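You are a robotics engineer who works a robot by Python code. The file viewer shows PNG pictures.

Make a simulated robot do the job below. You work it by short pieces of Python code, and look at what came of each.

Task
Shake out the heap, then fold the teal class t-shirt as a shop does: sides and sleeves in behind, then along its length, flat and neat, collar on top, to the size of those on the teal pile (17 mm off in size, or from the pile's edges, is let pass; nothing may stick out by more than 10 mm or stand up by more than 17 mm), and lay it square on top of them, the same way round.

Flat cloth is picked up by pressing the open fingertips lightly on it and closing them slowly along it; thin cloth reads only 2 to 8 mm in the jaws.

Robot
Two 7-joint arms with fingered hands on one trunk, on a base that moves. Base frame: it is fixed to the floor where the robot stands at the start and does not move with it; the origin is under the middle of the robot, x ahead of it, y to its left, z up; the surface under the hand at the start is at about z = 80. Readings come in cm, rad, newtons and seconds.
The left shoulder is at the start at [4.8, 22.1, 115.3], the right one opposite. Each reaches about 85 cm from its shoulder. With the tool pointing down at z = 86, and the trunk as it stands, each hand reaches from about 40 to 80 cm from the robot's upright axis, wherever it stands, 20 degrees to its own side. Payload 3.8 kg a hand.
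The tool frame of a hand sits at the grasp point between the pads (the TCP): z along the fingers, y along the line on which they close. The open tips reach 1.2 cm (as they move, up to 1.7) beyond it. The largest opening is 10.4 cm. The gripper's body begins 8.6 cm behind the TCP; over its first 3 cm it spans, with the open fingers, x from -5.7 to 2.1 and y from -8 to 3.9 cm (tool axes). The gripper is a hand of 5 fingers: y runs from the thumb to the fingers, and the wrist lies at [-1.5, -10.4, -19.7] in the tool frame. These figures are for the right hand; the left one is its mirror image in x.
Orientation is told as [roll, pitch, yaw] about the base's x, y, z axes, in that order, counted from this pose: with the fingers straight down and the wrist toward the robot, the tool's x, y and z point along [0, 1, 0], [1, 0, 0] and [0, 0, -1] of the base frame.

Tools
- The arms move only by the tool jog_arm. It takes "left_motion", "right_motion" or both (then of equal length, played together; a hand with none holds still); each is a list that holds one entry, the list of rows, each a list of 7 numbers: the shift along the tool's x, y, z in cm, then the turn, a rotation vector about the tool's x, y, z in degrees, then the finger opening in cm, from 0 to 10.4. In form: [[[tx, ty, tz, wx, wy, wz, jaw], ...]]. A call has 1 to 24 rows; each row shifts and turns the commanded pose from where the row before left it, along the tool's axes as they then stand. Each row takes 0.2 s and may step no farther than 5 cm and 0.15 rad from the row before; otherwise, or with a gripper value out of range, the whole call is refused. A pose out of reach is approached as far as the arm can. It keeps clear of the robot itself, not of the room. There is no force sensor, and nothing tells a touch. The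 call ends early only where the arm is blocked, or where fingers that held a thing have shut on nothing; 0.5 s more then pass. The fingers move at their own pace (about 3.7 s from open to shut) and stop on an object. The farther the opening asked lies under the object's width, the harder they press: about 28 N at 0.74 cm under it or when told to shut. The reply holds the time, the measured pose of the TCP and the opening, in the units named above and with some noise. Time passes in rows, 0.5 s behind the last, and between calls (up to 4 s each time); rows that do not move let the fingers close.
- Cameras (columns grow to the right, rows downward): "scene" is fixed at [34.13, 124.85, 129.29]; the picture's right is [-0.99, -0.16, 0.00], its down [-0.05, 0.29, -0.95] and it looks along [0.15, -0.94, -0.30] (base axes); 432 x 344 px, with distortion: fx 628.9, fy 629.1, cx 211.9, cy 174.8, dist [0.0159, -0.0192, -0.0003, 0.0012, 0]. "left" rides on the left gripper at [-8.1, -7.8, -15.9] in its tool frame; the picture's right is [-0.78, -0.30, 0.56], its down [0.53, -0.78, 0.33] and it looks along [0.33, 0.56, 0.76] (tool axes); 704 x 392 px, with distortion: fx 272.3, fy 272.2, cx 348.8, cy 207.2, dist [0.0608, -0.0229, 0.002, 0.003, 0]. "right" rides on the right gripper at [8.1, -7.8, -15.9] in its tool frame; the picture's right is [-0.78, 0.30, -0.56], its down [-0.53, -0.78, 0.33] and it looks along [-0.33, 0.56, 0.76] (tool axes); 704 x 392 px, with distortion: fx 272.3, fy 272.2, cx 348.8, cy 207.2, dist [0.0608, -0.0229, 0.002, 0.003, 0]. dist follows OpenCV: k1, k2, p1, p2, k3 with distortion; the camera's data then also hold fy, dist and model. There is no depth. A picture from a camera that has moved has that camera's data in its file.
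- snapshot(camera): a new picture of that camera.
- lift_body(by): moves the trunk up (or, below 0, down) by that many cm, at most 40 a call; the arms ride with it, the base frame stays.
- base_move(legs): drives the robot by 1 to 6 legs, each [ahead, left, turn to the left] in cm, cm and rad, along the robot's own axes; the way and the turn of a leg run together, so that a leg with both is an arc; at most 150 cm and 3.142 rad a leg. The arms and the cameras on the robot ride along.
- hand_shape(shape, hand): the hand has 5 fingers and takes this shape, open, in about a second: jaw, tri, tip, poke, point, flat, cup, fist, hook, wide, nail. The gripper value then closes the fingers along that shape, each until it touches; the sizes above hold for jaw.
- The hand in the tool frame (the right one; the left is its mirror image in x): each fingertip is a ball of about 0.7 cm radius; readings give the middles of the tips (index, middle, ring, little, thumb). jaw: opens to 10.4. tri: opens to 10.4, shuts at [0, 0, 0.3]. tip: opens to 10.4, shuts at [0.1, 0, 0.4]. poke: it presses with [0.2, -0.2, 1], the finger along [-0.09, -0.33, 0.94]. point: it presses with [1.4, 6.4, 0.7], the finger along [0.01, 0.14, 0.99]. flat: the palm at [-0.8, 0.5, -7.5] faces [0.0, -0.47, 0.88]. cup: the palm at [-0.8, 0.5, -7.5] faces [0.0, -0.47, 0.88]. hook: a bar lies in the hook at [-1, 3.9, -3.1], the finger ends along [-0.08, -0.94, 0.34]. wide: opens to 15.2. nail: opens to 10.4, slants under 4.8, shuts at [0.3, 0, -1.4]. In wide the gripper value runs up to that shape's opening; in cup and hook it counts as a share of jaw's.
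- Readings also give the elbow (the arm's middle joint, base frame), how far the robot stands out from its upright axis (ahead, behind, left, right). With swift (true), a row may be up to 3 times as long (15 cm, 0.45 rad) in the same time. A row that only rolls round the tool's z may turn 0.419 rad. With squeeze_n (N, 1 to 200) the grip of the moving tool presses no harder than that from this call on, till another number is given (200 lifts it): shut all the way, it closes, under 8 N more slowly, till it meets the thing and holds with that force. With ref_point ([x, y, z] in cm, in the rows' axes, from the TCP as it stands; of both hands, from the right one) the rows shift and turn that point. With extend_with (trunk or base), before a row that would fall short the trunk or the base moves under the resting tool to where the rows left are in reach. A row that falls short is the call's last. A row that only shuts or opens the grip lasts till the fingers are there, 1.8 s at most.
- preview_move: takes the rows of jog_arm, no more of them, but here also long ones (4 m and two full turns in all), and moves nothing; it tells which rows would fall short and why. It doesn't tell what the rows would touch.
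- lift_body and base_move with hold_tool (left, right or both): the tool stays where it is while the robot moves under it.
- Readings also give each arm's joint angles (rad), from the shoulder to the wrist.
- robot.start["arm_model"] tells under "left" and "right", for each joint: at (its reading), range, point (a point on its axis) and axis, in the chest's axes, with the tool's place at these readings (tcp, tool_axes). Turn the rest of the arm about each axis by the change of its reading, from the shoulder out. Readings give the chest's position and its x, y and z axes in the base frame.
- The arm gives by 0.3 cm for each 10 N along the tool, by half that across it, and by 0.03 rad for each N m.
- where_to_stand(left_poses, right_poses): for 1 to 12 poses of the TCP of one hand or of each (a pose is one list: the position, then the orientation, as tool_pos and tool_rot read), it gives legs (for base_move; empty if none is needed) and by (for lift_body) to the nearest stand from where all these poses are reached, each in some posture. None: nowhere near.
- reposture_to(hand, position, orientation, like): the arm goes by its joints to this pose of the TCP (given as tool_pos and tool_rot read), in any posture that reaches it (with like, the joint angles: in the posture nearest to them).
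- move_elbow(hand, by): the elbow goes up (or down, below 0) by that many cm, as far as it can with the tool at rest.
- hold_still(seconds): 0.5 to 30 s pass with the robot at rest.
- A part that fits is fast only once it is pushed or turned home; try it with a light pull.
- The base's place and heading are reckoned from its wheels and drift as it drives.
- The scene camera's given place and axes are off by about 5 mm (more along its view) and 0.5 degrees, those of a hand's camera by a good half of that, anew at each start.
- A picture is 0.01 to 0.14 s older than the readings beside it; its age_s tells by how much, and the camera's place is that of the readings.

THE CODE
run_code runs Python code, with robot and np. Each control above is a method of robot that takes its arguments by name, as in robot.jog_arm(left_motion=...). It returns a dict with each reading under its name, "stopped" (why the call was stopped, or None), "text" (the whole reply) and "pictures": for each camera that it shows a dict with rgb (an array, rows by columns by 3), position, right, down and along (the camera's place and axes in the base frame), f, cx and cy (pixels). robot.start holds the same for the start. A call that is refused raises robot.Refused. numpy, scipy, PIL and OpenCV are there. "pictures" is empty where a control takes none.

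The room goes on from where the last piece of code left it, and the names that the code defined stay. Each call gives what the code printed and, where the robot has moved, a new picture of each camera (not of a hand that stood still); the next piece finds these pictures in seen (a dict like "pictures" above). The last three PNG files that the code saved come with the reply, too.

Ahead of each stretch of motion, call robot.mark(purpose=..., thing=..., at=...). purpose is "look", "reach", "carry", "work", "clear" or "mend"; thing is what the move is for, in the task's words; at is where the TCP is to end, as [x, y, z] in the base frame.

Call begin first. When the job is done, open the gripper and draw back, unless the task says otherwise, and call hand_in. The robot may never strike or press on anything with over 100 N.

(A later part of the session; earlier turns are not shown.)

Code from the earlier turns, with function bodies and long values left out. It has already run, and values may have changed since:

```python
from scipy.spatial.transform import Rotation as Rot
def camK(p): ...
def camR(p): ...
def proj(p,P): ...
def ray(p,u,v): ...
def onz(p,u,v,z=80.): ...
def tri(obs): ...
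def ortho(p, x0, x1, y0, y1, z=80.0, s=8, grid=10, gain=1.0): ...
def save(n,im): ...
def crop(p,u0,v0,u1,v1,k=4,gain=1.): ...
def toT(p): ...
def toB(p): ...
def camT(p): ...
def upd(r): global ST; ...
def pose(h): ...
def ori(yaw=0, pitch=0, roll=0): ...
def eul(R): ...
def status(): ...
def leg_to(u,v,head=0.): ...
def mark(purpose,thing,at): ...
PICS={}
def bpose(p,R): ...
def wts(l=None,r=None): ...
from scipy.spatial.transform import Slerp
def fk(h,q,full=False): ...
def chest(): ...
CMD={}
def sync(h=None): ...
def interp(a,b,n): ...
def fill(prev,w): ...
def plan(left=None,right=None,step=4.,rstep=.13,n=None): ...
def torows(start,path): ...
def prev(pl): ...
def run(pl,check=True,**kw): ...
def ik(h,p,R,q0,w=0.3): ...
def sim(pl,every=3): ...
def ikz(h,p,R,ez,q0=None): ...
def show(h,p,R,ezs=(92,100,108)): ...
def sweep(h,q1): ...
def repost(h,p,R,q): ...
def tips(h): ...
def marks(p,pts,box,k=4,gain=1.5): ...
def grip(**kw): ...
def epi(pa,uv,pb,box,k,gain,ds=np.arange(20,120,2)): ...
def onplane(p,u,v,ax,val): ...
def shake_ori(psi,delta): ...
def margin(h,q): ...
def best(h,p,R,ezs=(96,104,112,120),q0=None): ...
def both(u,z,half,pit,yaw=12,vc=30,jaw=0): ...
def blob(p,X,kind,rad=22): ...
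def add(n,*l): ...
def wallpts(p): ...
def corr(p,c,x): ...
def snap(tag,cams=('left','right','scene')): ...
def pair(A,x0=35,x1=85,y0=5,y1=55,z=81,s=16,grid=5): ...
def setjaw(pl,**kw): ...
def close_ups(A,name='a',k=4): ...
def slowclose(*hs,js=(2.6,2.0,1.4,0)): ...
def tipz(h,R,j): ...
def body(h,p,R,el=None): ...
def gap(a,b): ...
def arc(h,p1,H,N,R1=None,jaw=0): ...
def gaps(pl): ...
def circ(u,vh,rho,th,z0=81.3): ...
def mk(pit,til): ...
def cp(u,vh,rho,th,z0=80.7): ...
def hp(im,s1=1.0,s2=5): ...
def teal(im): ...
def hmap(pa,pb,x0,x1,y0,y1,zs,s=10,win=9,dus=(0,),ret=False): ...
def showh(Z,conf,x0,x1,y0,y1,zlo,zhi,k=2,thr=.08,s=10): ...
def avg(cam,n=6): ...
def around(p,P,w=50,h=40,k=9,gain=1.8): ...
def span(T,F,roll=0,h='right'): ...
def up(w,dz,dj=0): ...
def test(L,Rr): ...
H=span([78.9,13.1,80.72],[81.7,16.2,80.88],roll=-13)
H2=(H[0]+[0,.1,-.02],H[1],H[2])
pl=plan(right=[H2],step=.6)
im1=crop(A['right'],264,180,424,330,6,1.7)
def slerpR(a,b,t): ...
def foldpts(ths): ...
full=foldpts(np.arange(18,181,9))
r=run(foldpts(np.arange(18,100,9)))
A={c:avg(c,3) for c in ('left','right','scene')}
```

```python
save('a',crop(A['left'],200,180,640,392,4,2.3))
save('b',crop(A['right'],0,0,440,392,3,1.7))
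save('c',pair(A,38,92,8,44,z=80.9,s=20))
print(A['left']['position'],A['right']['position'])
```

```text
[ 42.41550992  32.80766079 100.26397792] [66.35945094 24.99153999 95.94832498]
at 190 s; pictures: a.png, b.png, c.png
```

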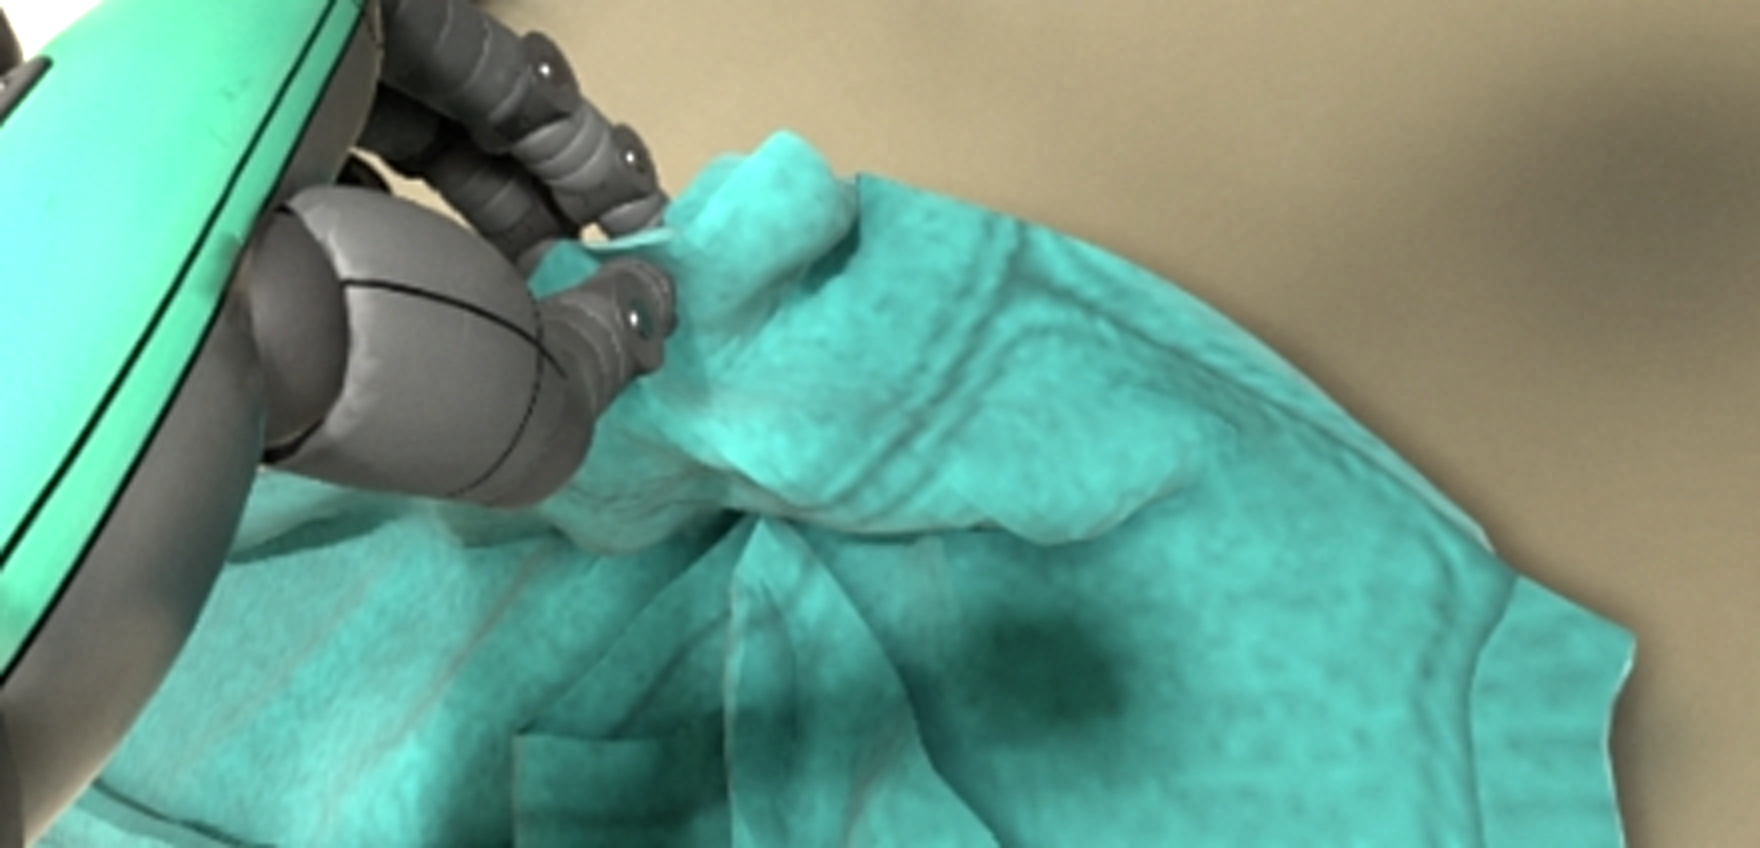

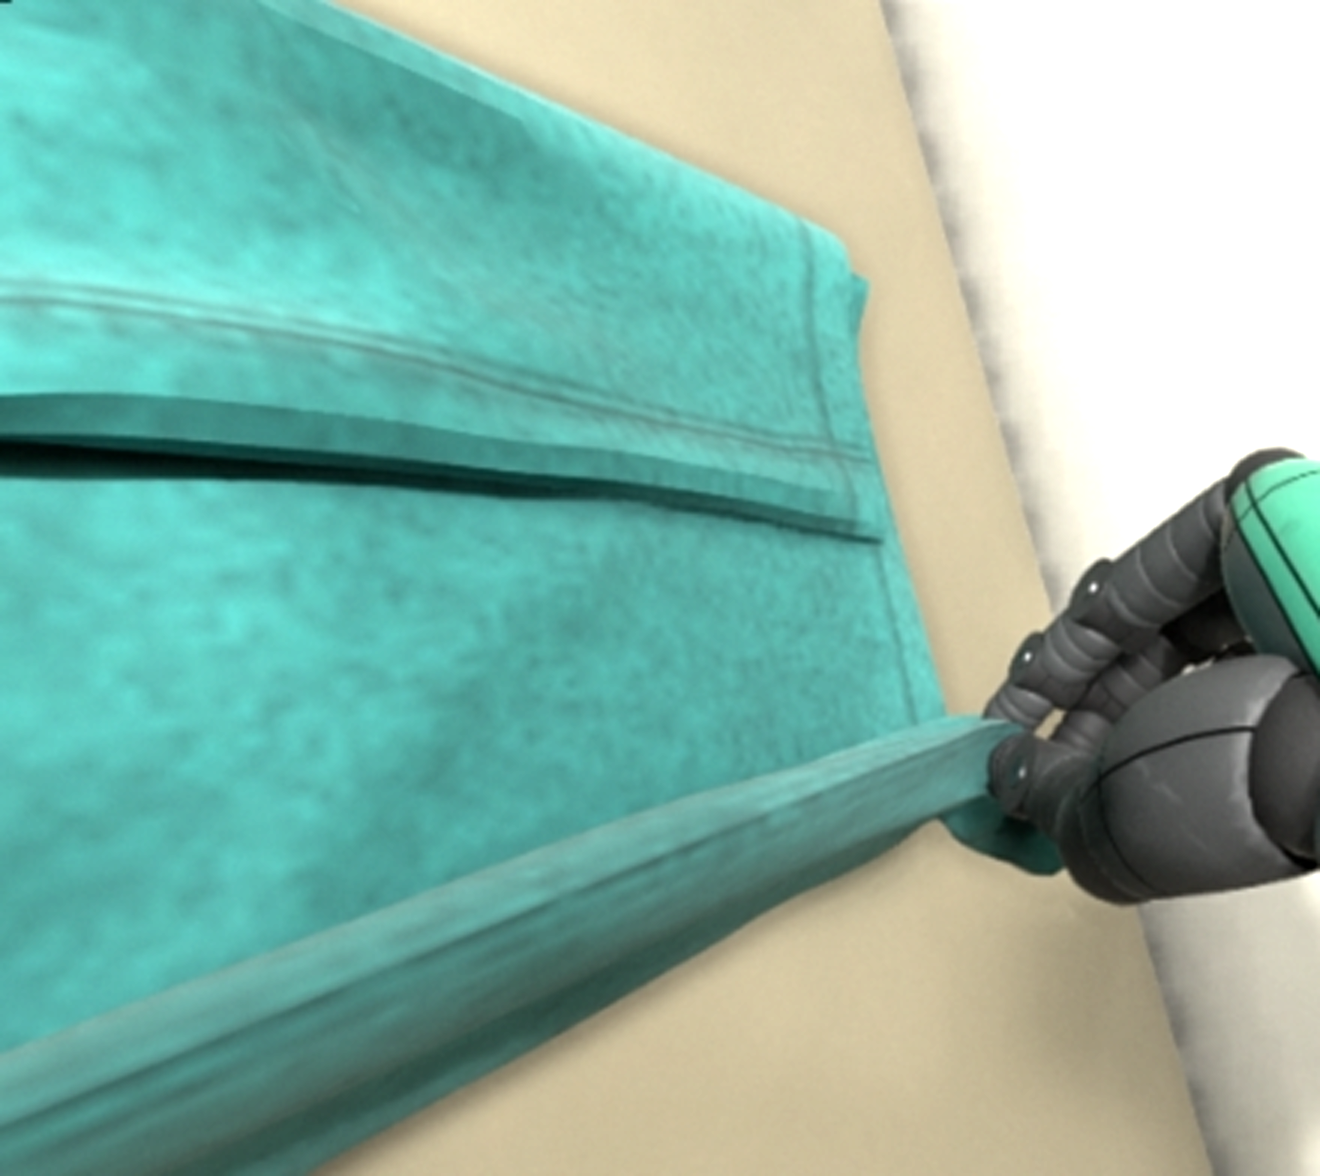

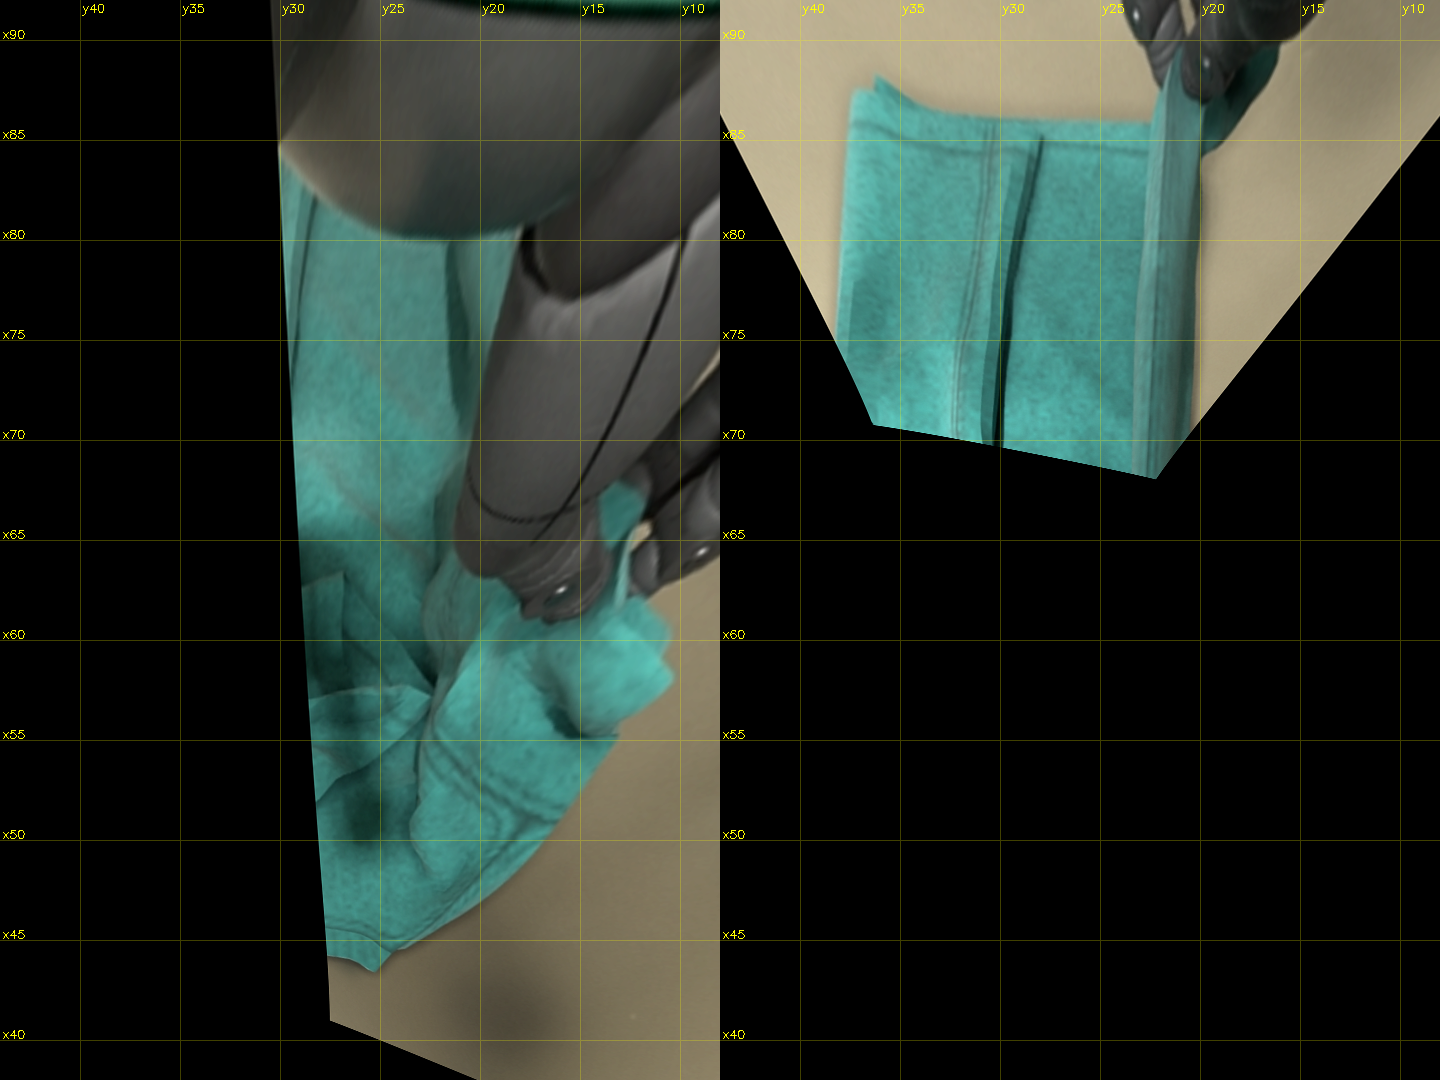

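```python
pl=foldpts(np.arange(108,146,9))
pl['left']=[(p+np.array([0,.3*(i+1),.05*(i+1)]),R,j) for i,(p,R,j) in enumerate(pl['left'])]
r=run(pl)
A={c:avg(c,3) for c in ('left','right','scene')};PICS['s70']=A
save('a',crop(A['left'],200,130,640,392,4,2.3))
save('b',crop(A['scene'],0,200,320,344,5,1.6))
save('c',pair(A,38,92,8,44,z=81.3,s=20))
print(A['left']['position'],A['right']['position'])
```

```text
preview 5 rows: ok
left err [ 0.08  0.03 -0.07] 0.2 tips [[-0.65, 1.21, 0.49], [1.14, 0.82, 0.29], [2.84, 0.34, -0.01], [4.29, 0.48, -1.17], [-0.15, 0.13, -0.07]]
right err [-0.09 -0.14  0.02] 0.3 tips [[0.6, 0.87, 0.49], [-1.1, 0.6, 0.25], [-2.63, 0.2, 0.06], [-4.33, 0.39, -1.2], [-0.02, -0.31, 0.05]]
left [54.68 28.94 86.64] rpy [  0.1 -42.6 -75.6] open 0.36 elbow [24. 68. 91.] q [0.623, 0.719, -0.648, 1.826, 1.948, -0.74, -1.126]
right [82.61 24.16 84.28] rpy [-27.2  -6.5  39.5] open 0.1 elbow [ 40.   5. 105.] q [1.524, 0.141, -1.433, 0.794, 0.803, -0.733, 0.084]
base [ 5.6 28. ] 0.003 chest [  7.8  27.9 111.8] t 195.5 stopped None
[42.66116465 43.08073921 93.30613698] [66.29162859 29.53315605 93.86013207]
at 196 s; pictures: scene, right, left, a.png, b.png, c.png
```

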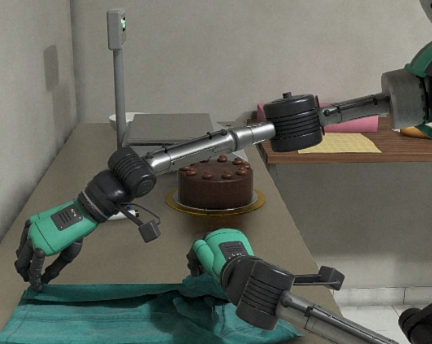

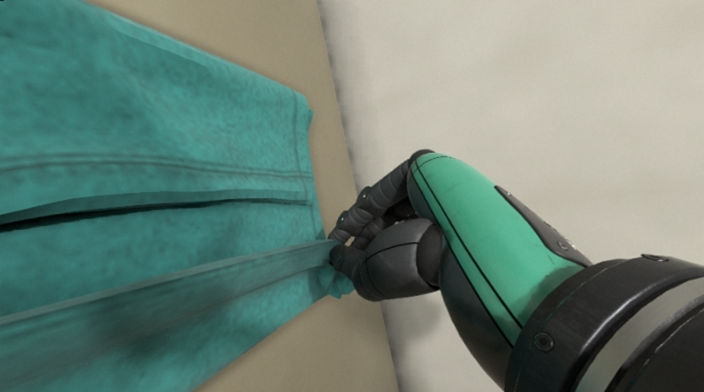

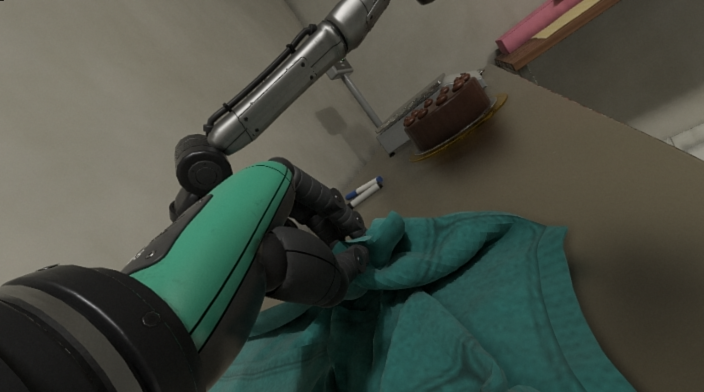

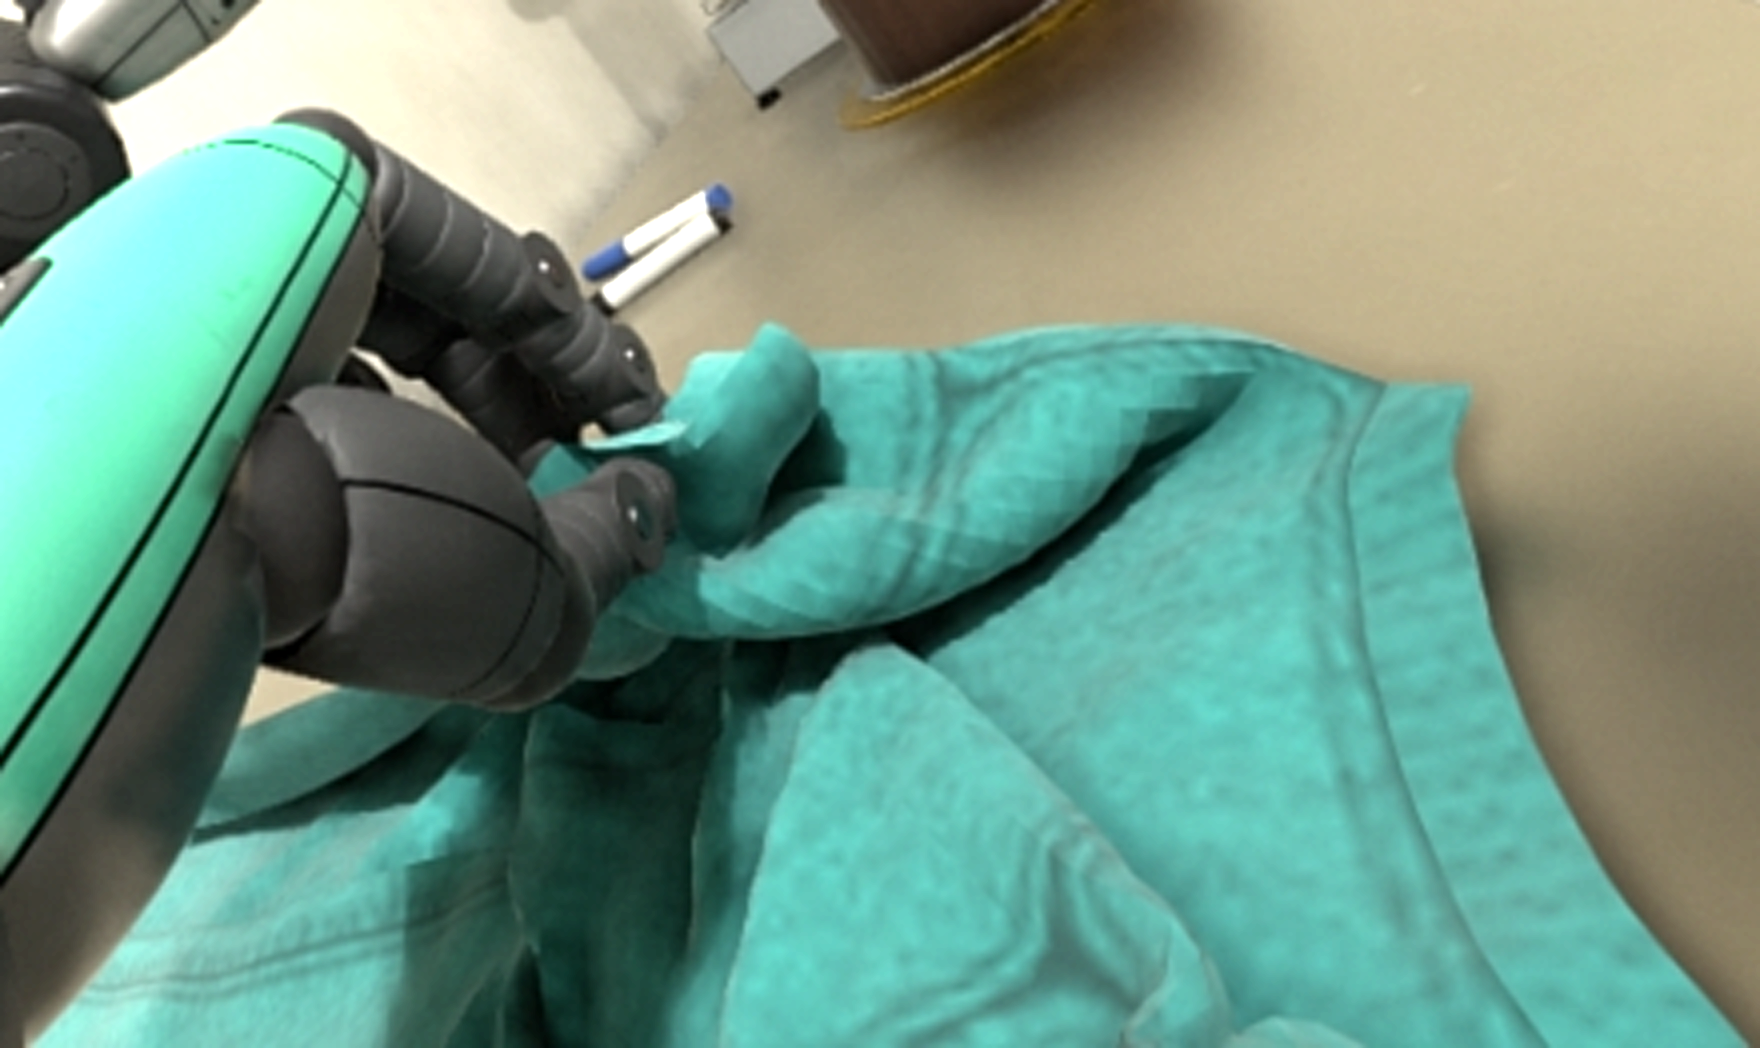

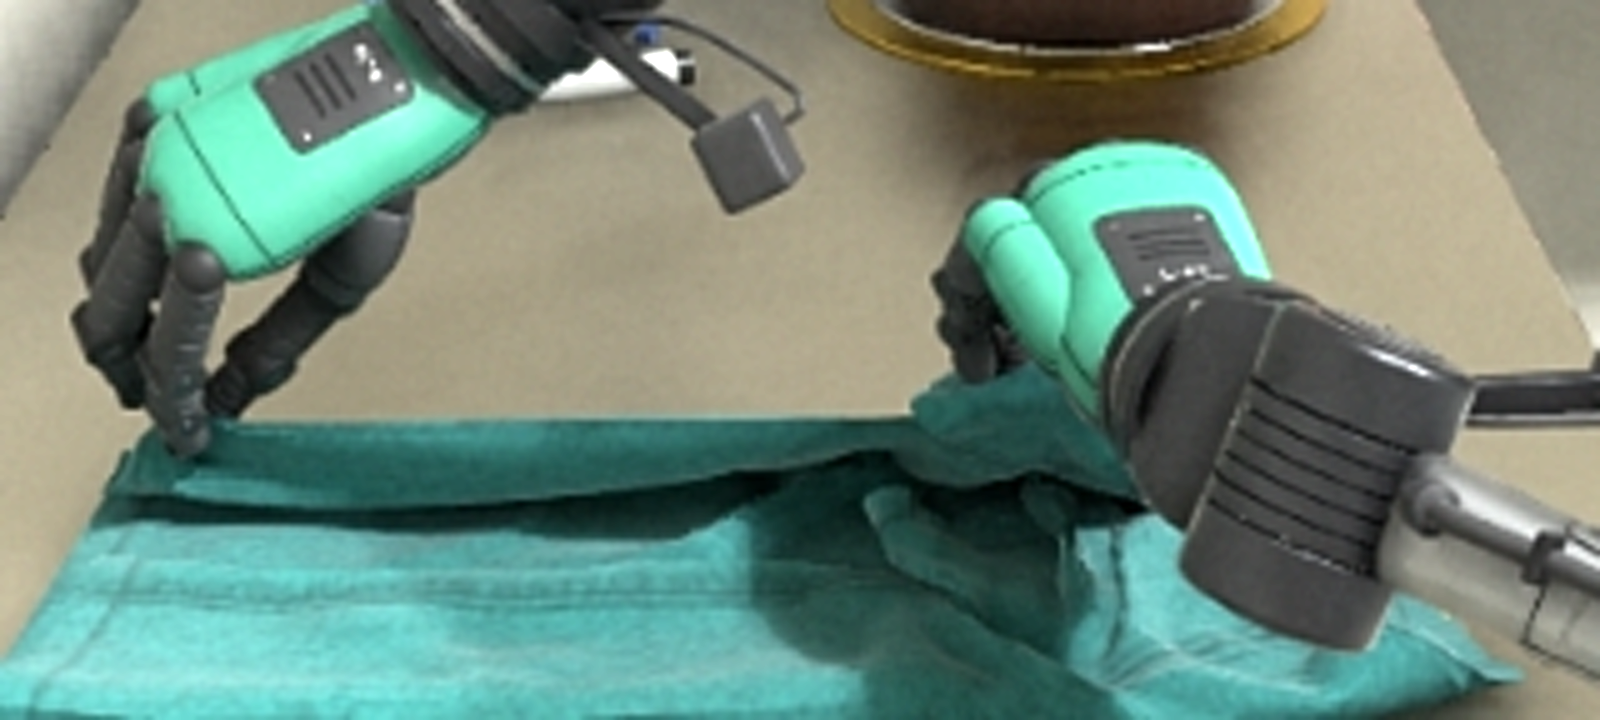

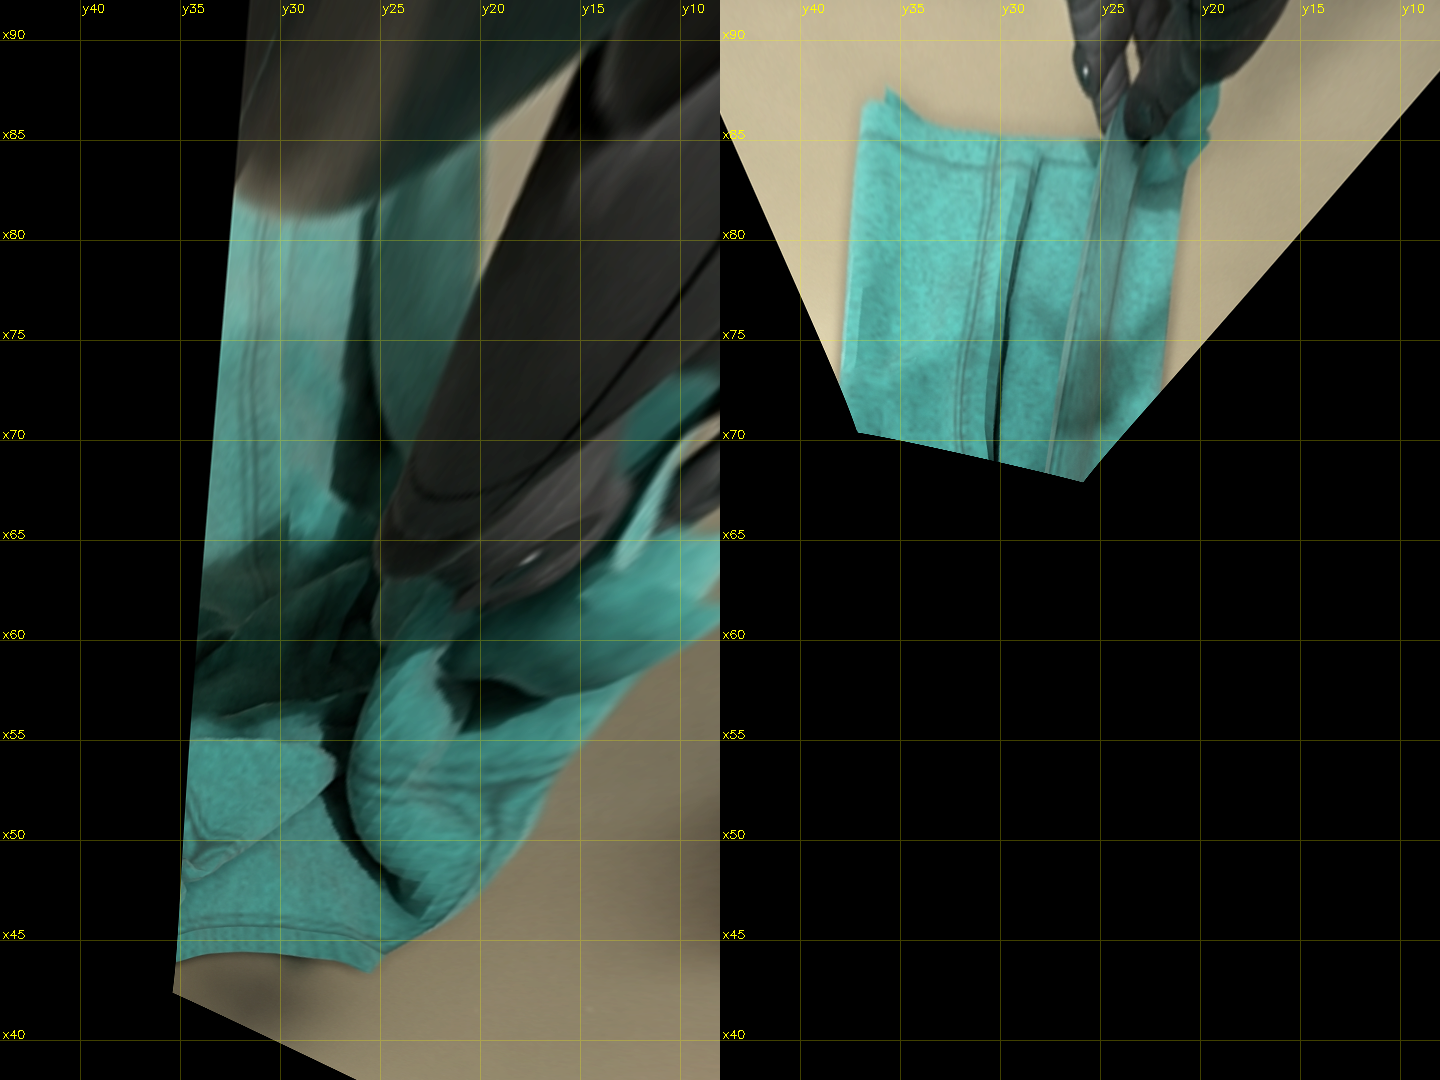

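```python
pl=plan(left=[([55.6,28.6,84.6],ori(-78,-45,0),0)],right=[([82.6,24.4,82.7],ori(38,-6,-28),0)],step=.7)
gaps(pl);r=run(pl)
mark('clear','right side and sleeve of the teal t-shirt',[57,38,92])
l0,r0=CMD['left'],CMD['right']
pl={'left':[(l0[0]+[0,.1*i,.1*i],l0[1],2.0) for i in range(1,5)],'right':[(r0[0]+[0,0,.08*i],r0[1],1.8) for i in range(1,5)]}
r=run(pl,check=False)
A={c:avg(c,2) for c in ('left','right','scene')};PICS['s71']=A
save('a',crop(A['left'],200,130,640,392,4,2.3))
save('b',crop(A['right'],130,130,440,392,4,1.7))
```

```text
gaps [4.5, 4.3, 4.1, 3.9]
preview 4 rows: ok
left err [ 0.03 -0.04 -0.02] 0.4 tips [[-0.75, 1.31, 0.52], [1.14, 0.82, 0.29], [2.84, 0.34, -0.01], [4.29, 0.48, -1.17], [-0.22, 0.0, -0.11]]
right err [-0.06 -0.13  0.  ] 0.6 tips [[0.6, 0.87, 0.49], [-1.1, 0.6, 0.25], [-2.63, 0.2, 0.06], [-4.33, 0.39, -1.2], [-0.02, -0.31, 0.05]]
left [55.63 28.56 84.58] rpy [ -0.2 -45.2 -77.6] open 0.31 elbow [24. 66. 90.] q [0.604, 0.63, -0.621, 1.696, 2.021, -0.822, -1.281]
right [82.54 24.27 82.7 ] rpy [-27.5  -6.1  38.3] open 0.1 elbow [ 40.   6. 104.] q [1.503, 0.112, -1.442, 0.754, 0.764, -0.721, 0.119]
base [ 5.6 28. ] 0.004 chest [  7.8  27.9 111.8] t 201.1 stopped None
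left err [-0.    0.04 -0.05] 0.3 tips [[-0.57, 1.78, 0.42], [1.13, 1.73, 0.43], [2.75, 1.66, -0.06], [4.35, 1.88, -1.17], [0.03, -1.82, 0.32]]
right err [-0.05 -0.12  0.01] 0.6 tips [[0.62, 1.57, 0.39], [-1.16, 1.61, 0.47], [-2.83, 1.6, 0.04], [-4.15, 1.85, -1.23], [0.05, -1.68, 0.33]]
left [55.6  29.04 84.95] rpy [ -0.2 -45.1 -77.6] open 1.94 elbow [24. 66. 90.] q [0.602, 0.641, -0.613, 1.703, 2.026, -0.829, -1.278]
right [82.55 24.28 83.03] rpy [-27.5  -6.1  38.3] open 1.7 elbow [ 40.   5. 105.] q [1.52, 0.112, -1.477, 0.754, 0.792, -0.716, 0.131]
base [ 5.6 28. ] 0.003 chest [  7.8  27.9 111.8] t 202.5 stopped None
at 202 s; pictures: scene, right, left, a.png, b.png
```

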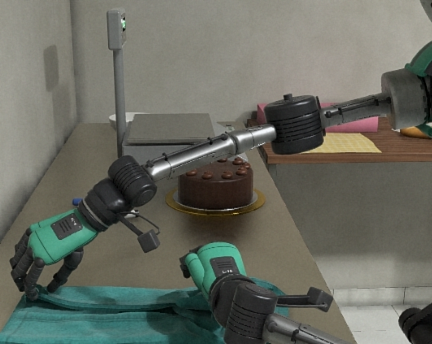

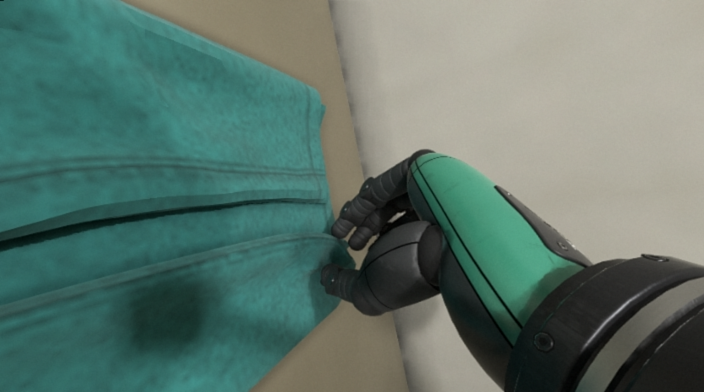

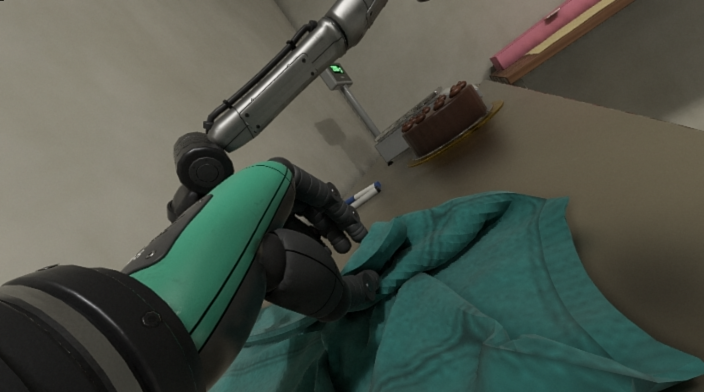

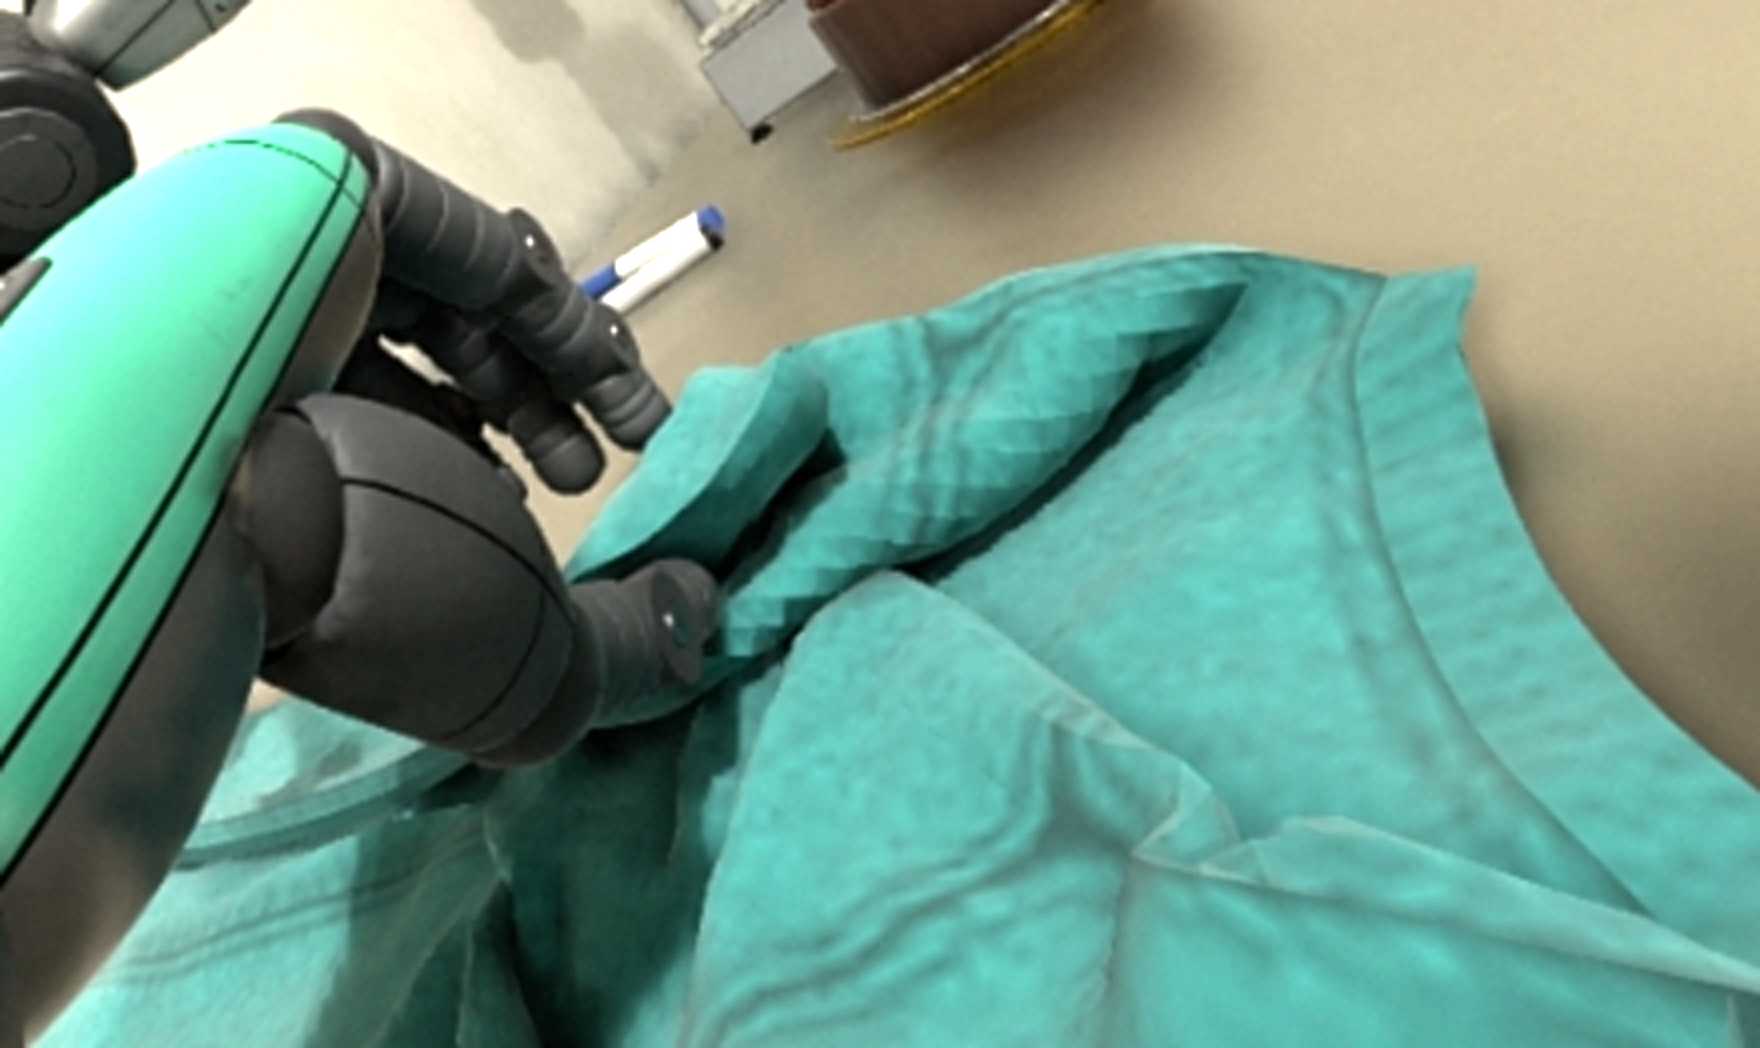

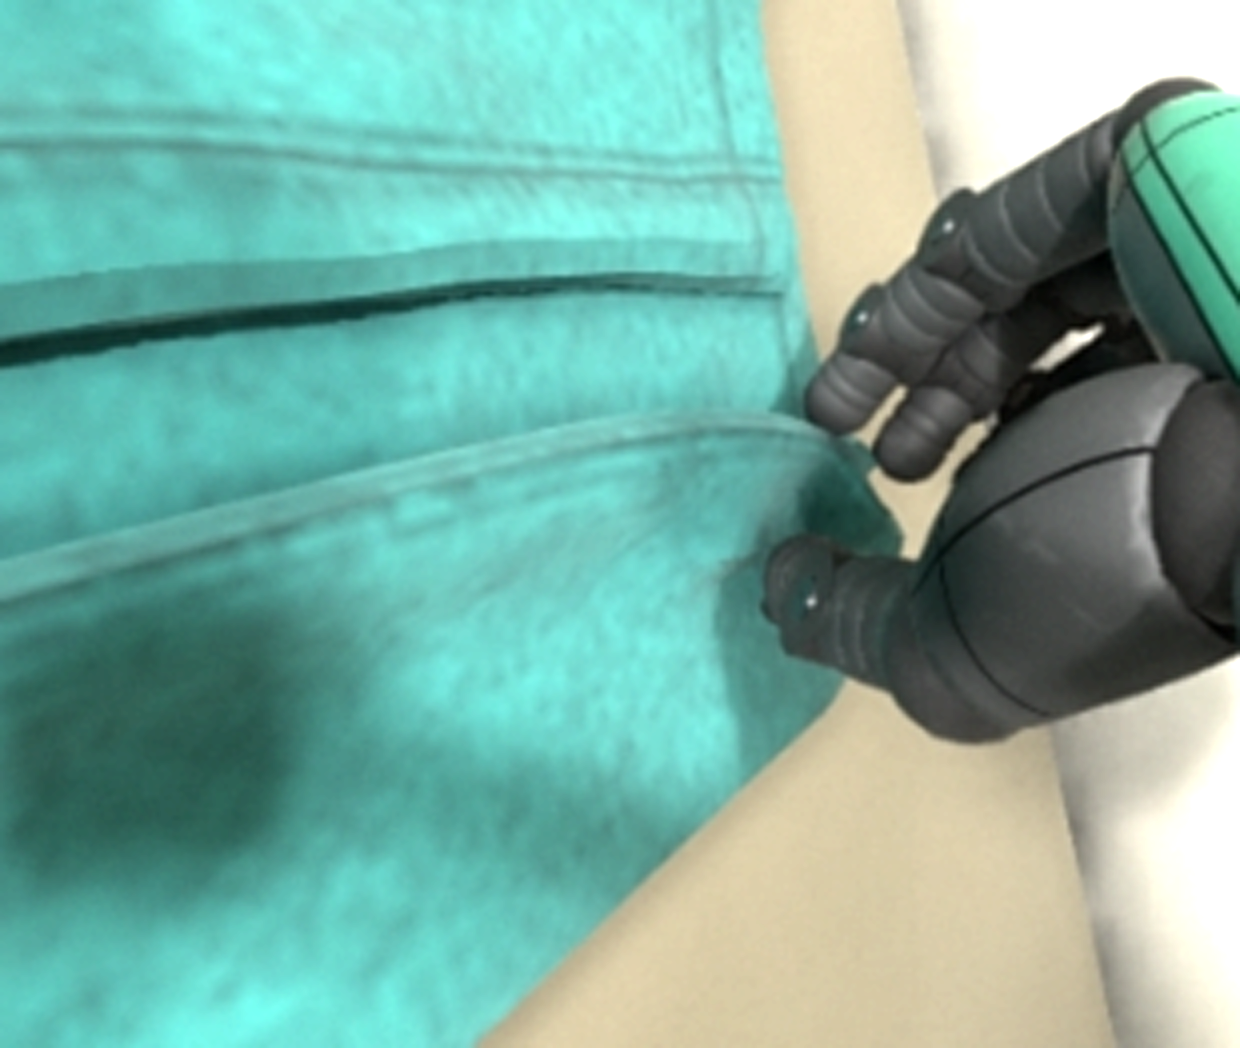

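```python
l0,r0=CMD['left'],CMD['right']
mark('reach','right sleeve cuff of the teal t-shirt',[57,30,93])
pl=plan(left=[(l0[0]+[0,1,2],l0[1],3),([58,31,93],ori(-65,-14,0),3.4)],right=[(r0[0]+[0,-.3,2],r0[1],1.8),([80,17,89],ori(42,-10,-12),1.8)],step=[1.2,3])
gaps(pl);r=run(pl)
A={c:avg(c,4) for c in ('left','right','scene')};PICS['s72']=A
save('a',crop(A['left'],260,130,700,392,4,2.3))
save('b',crop(A['scene'],0,230,320,344,6,1.6))
save('c',pair(A,38,92,8,44,z=81.5,s=20))
print(A['left']['position'],A['right']['position'])
```

```text
gaps [3.9, 4.0, 3.8, 4.4, 5.7, 7.6, 9.3]
preview 7 rows: ok
left err [ 0.03  0.03 -0.08] 0.2 tips [[-0.67, 2.36, 0.39], [1.15, 2.39, 0.41], [2.79, 2.5, 0.02], [4.18, 2.61, -1.18], [0.18, -2.41, 0.36]]
right err [ 0.01 -0.19 -0.04] 0.3 tips [[0.62, 1.57, 0.39], [-1.16, 1.61, 0.47], [-2.83, 1.6, 0.04], [-4.15, 1.85, -1.23], [0.05, -1.68, 0.33]]
left [58.03 31.03 92.92] rpy [  0.1 -13.9 -64.8] open 3.24 elbow [ 32.  68. 100.] q [1.169, 0.752, -0.911, 1.871, 1.415, -1.03, -0.237]
right [80.01 16.81 88.96] rpy [-11.7 -10.2  42.1] open 1.7 elbow [ 38.  -5. 106.] q [1.522, 0.475, -1.283, 1.049, 1.278, -0.777, -0.236]
base [ 5.6 28. ] 0.004 chest [  7.8  27.9 111.8] t 204.6 stopped None
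[ 45.78098564  37.91352124 106.79950654] [ 64.84923681  18.16171012 101.3581895 ]
at 205 s; pictures: scene, right, left, a.png, b.png, c.png
```

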